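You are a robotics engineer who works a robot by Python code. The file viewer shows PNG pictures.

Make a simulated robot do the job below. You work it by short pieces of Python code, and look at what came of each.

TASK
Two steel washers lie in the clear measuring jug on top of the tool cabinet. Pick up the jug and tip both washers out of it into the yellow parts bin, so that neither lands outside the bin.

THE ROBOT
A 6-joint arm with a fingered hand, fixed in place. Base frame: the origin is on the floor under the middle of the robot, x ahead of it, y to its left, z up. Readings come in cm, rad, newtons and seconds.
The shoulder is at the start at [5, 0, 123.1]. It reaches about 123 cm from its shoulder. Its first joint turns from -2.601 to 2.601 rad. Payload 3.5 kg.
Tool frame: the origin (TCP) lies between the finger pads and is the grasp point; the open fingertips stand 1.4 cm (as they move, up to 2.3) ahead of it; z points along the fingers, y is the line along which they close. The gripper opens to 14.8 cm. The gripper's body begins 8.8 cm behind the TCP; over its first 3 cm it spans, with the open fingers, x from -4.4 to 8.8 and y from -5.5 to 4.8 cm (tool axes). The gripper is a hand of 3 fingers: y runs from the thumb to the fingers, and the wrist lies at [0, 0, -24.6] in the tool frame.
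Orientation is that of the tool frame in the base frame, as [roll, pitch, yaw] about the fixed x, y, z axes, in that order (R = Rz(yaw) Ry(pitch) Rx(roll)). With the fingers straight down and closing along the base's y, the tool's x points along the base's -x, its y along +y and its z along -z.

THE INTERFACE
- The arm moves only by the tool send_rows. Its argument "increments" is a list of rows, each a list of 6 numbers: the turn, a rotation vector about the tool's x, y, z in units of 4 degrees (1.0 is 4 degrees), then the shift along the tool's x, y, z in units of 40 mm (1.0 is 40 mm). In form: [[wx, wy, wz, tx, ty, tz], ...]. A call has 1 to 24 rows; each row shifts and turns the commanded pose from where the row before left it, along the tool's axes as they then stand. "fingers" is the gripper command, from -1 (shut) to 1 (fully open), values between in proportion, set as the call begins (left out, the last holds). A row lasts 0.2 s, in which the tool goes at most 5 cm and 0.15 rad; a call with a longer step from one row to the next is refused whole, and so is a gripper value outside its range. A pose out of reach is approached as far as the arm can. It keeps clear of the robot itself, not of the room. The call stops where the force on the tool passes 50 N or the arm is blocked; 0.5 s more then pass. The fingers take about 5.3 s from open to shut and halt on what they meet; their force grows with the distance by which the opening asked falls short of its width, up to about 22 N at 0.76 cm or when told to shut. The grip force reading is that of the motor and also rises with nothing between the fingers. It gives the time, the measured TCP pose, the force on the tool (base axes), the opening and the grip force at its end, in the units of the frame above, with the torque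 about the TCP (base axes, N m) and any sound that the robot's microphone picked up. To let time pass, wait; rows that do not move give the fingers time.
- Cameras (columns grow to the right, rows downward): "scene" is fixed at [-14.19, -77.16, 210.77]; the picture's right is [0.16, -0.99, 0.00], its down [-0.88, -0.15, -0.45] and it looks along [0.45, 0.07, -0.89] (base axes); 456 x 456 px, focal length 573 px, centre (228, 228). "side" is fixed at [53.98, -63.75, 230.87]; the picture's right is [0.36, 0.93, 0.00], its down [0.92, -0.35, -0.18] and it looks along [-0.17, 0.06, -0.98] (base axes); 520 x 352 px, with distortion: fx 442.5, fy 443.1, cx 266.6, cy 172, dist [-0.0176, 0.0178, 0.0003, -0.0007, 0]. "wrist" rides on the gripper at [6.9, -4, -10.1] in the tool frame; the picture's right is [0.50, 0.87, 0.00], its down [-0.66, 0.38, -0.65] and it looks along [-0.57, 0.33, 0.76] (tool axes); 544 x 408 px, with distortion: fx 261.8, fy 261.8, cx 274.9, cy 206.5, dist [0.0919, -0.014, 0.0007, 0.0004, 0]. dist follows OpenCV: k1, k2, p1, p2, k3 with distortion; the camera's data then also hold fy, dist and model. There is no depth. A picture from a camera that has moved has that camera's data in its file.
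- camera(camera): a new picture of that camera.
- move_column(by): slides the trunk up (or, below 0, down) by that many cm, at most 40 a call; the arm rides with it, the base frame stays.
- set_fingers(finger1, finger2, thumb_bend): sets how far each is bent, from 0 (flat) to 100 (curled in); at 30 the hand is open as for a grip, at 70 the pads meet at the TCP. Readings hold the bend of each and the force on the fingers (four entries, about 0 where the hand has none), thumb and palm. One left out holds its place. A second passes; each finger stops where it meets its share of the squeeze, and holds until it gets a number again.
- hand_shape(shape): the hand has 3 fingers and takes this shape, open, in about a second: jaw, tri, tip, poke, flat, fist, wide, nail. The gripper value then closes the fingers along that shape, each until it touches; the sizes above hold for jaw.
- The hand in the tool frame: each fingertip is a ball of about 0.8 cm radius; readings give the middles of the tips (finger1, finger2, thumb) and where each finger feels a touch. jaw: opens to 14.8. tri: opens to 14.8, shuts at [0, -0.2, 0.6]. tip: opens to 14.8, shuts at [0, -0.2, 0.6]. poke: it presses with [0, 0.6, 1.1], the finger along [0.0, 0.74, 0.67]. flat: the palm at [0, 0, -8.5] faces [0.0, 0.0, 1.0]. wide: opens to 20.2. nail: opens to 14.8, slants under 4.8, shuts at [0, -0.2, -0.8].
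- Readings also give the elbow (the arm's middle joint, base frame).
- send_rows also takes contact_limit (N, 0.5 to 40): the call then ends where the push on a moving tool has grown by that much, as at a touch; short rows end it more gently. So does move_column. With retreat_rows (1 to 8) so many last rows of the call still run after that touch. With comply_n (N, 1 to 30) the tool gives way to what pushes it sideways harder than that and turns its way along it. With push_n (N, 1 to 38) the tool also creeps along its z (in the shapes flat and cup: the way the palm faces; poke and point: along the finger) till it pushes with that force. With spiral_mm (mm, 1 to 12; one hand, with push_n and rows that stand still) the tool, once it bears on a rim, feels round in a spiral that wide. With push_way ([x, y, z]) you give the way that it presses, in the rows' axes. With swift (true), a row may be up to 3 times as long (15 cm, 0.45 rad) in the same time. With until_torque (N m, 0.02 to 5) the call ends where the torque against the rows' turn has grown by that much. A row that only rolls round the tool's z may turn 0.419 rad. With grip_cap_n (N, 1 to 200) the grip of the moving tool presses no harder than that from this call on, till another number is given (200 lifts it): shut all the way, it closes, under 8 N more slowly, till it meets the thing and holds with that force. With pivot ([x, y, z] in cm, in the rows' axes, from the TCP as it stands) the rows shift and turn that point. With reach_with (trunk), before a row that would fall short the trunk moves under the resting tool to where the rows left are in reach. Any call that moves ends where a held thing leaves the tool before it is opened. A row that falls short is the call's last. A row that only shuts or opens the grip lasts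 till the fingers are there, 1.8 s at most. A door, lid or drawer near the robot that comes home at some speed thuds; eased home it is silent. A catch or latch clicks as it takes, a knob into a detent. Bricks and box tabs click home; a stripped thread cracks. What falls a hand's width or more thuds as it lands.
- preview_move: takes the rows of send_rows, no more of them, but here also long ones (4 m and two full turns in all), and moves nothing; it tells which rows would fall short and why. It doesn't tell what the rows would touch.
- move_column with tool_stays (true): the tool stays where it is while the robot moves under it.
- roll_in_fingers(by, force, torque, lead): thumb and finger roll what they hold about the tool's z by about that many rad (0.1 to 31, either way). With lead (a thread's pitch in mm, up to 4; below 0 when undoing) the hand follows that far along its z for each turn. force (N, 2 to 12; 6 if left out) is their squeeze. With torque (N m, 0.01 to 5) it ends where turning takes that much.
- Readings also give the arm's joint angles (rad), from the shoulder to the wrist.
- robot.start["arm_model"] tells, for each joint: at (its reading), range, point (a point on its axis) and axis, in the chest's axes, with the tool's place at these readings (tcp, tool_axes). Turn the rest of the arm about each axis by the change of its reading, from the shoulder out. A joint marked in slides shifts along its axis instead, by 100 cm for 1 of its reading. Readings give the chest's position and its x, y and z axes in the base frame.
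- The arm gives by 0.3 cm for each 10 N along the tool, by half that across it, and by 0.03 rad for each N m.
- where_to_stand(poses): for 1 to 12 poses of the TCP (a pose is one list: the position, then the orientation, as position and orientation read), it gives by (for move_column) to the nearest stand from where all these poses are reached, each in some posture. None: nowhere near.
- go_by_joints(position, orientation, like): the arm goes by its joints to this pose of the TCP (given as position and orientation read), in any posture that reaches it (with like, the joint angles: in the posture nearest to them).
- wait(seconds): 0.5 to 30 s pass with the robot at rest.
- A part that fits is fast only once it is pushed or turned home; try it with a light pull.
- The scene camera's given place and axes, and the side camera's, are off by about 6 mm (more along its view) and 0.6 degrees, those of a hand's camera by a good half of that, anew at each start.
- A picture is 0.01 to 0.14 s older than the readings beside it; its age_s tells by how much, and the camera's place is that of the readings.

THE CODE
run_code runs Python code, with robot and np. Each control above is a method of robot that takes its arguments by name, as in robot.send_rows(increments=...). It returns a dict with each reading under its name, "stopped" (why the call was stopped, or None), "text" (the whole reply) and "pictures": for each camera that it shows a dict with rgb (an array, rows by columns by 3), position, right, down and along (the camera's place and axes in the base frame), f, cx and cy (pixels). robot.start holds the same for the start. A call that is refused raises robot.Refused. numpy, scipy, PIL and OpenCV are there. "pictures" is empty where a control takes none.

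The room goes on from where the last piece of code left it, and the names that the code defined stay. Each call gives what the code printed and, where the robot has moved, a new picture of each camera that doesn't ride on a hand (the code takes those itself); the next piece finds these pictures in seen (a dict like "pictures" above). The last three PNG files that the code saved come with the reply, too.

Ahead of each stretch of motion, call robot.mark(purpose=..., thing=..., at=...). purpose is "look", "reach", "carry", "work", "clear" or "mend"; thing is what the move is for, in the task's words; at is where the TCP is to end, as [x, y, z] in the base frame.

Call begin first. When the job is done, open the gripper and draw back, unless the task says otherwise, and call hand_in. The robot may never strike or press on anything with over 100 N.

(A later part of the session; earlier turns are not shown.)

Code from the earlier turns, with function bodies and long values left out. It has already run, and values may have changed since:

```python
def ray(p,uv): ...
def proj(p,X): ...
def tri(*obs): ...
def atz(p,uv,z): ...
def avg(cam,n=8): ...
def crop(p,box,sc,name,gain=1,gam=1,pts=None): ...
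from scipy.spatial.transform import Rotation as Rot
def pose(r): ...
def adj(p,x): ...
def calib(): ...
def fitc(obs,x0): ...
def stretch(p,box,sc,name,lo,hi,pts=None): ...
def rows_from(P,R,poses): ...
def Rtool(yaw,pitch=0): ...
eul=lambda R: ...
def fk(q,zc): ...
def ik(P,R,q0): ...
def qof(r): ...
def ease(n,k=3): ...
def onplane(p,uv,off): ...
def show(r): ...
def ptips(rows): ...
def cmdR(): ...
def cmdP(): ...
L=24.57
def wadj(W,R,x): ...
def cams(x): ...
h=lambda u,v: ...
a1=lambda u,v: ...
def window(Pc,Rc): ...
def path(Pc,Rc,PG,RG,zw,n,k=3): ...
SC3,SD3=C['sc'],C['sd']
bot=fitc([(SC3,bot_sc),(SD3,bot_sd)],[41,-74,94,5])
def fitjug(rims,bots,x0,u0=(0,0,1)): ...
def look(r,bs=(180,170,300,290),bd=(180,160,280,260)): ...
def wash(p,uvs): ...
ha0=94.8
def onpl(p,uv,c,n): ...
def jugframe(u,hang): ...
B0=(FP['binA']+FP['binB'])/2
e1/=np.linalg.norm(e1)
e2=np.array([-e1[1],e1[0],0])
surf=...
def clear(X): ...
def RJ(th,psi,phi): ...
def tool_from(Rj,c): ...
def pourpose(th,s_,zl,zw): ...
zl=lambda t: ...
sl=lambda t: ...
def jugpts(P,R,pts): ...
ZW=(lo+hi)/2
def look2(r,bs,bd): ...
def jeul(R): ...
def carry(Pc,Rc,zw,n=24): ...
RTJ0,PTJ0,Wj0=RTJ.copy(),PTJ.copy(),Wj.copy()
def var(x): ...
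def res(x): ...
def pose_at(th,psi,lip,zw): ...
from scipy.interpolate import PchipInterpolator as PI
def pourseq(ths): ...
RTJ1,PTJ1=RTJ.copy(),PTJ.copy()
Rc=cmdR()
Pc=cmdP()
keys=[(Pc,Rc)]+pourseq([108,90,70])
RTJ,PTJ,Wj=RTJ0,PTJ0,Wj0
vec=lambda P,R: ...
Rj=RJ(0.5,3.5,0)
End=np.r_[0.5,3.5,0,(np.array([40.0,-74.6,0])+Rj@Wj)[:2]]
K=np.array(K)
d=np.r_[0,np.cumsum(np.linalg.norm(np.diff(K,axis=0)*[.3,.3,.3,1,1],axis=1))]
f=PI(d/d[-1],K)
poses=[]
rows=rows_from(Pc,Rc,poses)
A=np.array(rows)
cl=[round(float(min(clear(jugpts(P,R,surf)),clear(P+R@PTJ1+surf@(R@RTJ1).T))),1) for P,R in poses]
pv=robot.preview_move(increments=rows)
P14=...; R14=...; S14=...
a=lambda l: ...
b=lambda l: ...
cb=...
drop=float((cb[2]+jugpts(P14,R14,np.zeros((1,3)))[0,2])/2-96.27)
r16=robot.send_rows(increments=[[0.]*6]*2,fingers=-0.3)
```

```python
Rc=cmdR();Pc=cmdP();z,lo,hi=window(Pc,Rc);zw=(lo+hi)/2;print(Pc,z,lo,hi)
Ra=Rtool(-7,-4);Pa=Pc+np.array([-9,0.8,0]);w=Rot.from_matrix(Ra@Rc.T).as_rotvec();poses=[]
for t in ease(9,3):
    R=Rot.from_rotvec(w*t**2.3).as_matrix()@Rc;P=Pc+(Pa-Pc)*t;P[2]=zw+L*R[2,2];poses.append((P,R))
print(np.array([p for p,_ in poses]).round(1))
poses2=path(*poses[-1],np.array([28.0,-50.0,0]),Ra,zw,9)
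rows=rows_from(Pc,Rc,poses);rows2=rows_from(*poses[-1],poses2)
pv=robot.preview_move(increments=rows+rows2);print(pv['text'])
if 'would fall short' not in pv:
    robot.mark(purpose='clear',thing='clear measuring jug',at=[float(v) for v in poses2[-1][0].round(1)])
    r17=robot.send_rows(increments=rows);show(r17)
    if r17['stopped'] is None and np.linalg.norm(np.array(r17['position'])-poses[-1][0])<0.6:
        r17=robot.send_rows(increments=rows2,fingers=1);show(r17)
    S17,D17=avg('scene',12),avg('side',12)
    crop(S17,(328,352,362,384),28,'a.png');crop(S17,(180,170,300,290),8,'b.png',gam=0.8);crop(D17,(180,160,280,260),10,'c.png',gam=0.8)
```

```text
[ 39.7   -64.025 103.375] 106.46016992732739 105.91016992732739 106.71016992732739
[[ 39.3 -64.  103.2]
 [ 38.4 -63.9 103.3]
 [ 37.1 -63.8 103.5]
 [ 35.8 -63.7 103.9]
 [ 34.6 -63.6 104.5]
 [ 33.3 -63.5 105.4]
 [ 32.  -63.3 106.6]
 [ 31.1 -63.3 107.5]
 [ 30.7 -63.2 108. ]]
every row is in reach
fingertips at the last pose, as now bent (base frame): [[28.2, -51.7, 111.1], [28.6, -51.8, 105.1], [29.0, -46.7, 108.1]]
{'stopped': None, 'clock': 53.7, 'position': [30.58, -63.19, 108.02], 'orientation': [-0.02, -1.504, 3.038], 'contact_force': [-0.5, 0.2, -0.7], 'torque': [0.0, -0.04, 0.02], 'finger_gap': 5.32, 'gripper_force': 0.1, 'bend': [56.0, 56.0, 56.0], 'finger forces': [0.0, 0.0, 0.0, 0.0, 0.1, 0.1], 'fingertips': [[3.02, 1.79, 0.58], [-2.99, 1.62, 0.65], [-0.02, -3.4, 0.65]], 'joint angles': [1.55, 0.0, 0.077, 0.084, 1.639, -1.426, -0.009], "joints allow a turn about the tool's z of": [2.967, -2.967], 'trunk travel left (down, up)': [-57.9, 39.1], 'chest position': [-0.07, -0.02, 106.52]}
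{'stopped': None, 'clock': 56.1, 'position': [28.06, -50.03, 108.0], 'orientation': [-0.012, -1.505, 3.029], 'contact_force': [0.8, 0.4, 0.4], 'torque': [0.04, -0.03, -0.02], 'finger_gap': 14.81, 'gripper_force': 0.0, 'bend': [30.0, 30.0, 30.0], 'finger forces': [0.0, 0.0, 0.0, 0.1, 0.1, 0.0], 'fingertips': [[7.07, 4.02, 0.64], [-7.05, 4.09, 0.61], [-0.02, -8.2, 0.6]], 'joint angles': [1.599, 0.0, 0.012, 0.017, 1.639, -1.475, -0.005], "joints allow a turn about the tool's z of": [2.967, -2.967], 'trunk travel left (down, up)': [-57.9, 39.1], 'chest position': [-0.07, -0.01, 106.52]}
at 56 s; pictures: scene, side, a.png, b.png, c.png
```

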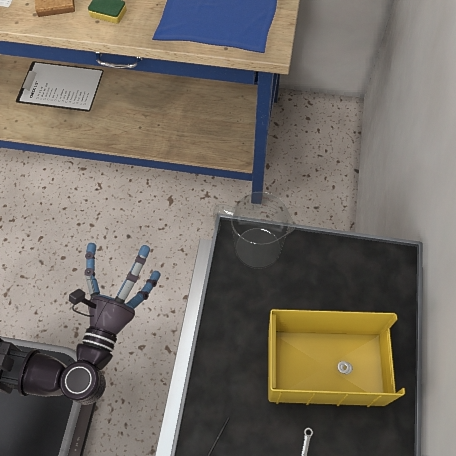

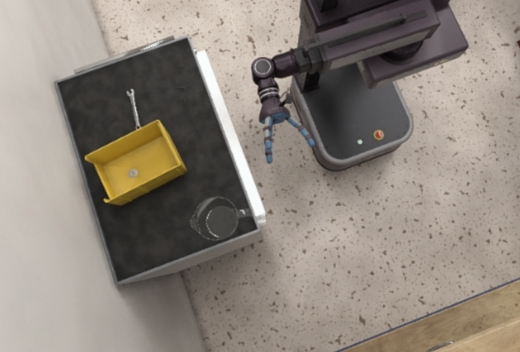

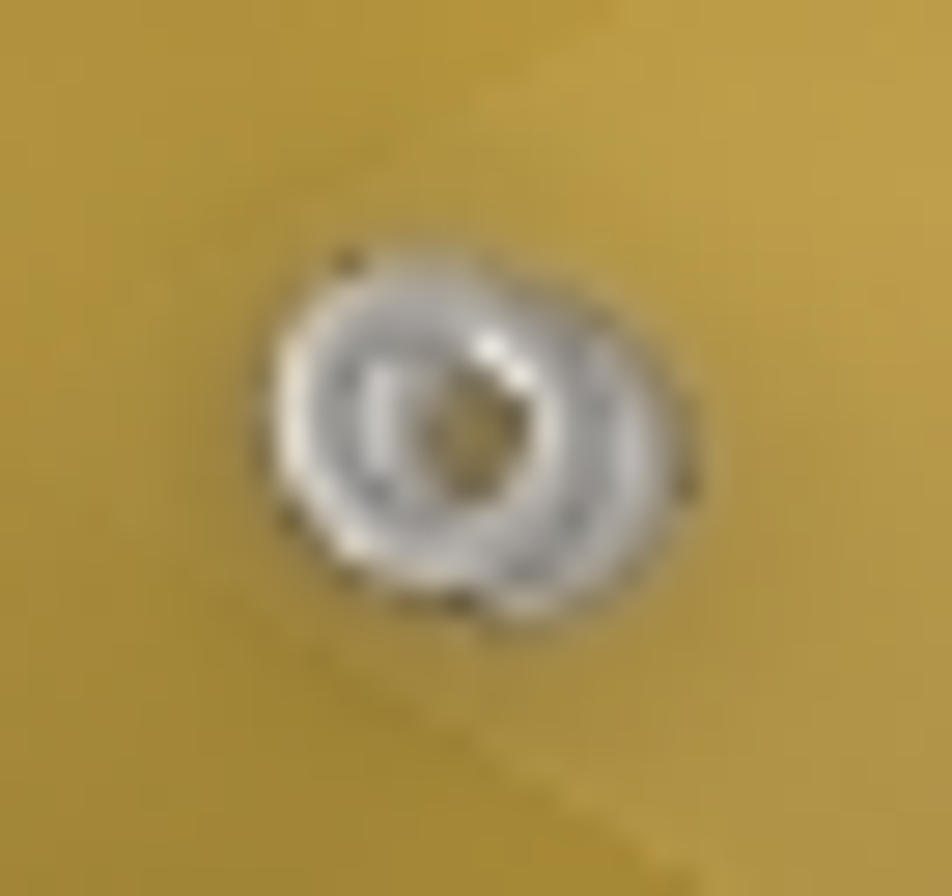

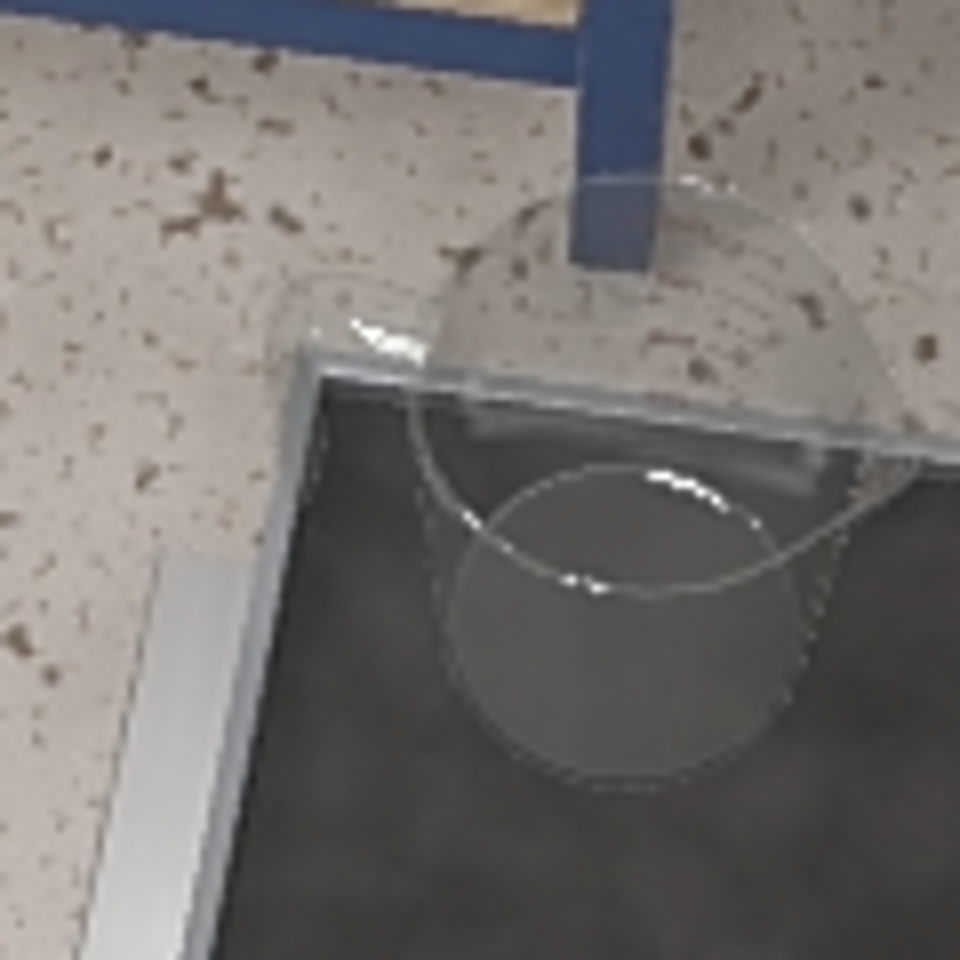

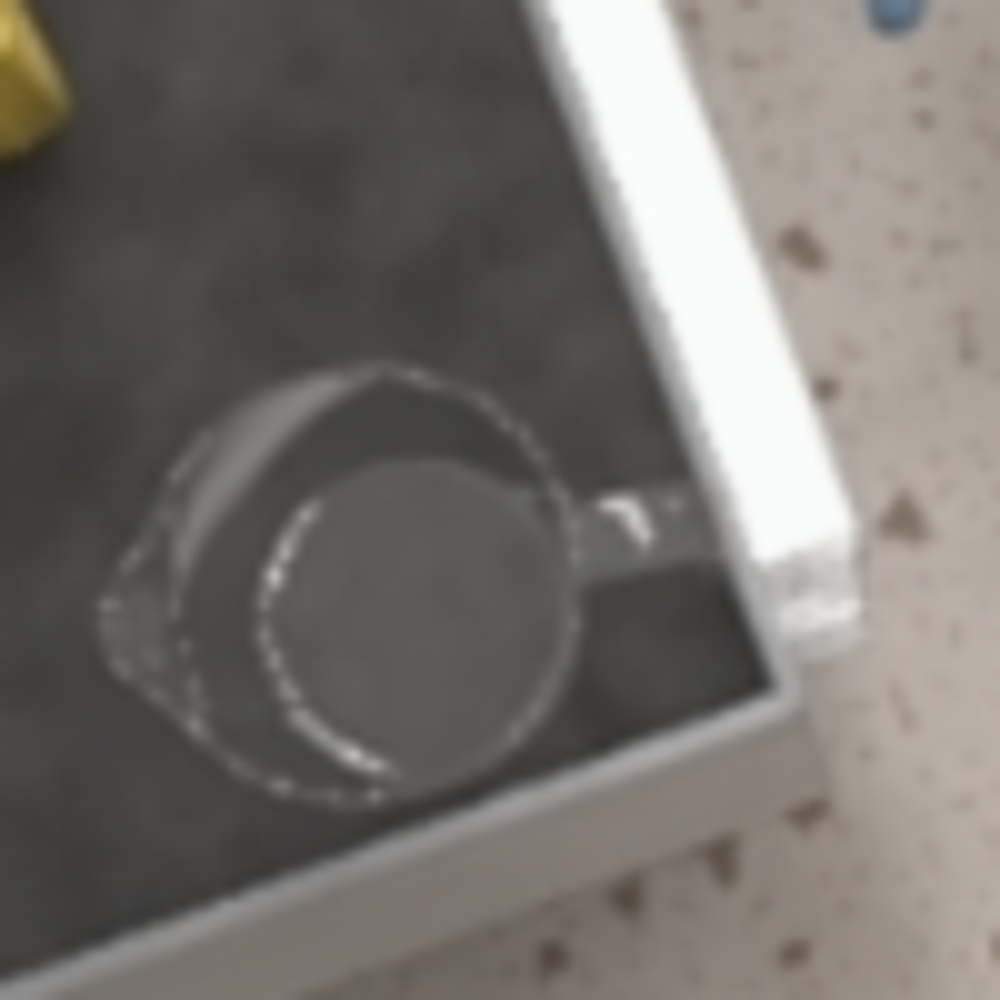

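```python
a=lambda l:[(180+u/8,170+v/8) for u,v in l];b=lambda l:[(180+u/10,160+v/10) for u,v in l]
cb,u=fitjug([(SC3,a([(590,181),(690,181),(735,190),(660,594),(585,584),(472,518),(415,420),(780,560)])),(SD3,b([(385,368),(490,405),(555,490),(575,555),(375,797),(282,790),(205,435)]))],
 [(SC3,a([(620,465),(720,497),(760,525),(800,640),(630,790),(500,740),(447,630)])),(SD3,b([(420,458),(312,507),(263,610),(340,755),(520,732),(577,620)]))],[41,-74,96])
d=atz(SD3,b([(705,522)])[0],108.5)-atz(SD3,b([(100,628)])[0],110.2)
print('moved',np.linalg.norm(cb[:2]-bot[:2]),'turned',np.degrees(np.arctan2(d[1],d[0]))-ha0)
X,e=tri((SC3,(345,367.5)),(SD3,(133,173.2)));print('washers',X,(X-B0)@e1,(X-B0)@e2)
```

```text
bottom [ 40.24 -74.04  96.27] axis [-0.    -0.007  1.   ] tilt 0.4 rms 0.09 lowest 96.24
moved 0.9154482180495949 turned -14.760140308372755
washers [ 16.7  -94.81  96.72] 15.19514147538736 -0.15117424353227907
at 56 s; pictures: none, as the robot has not moved
```

Request:
hand_in()

```text
Handed in.
```

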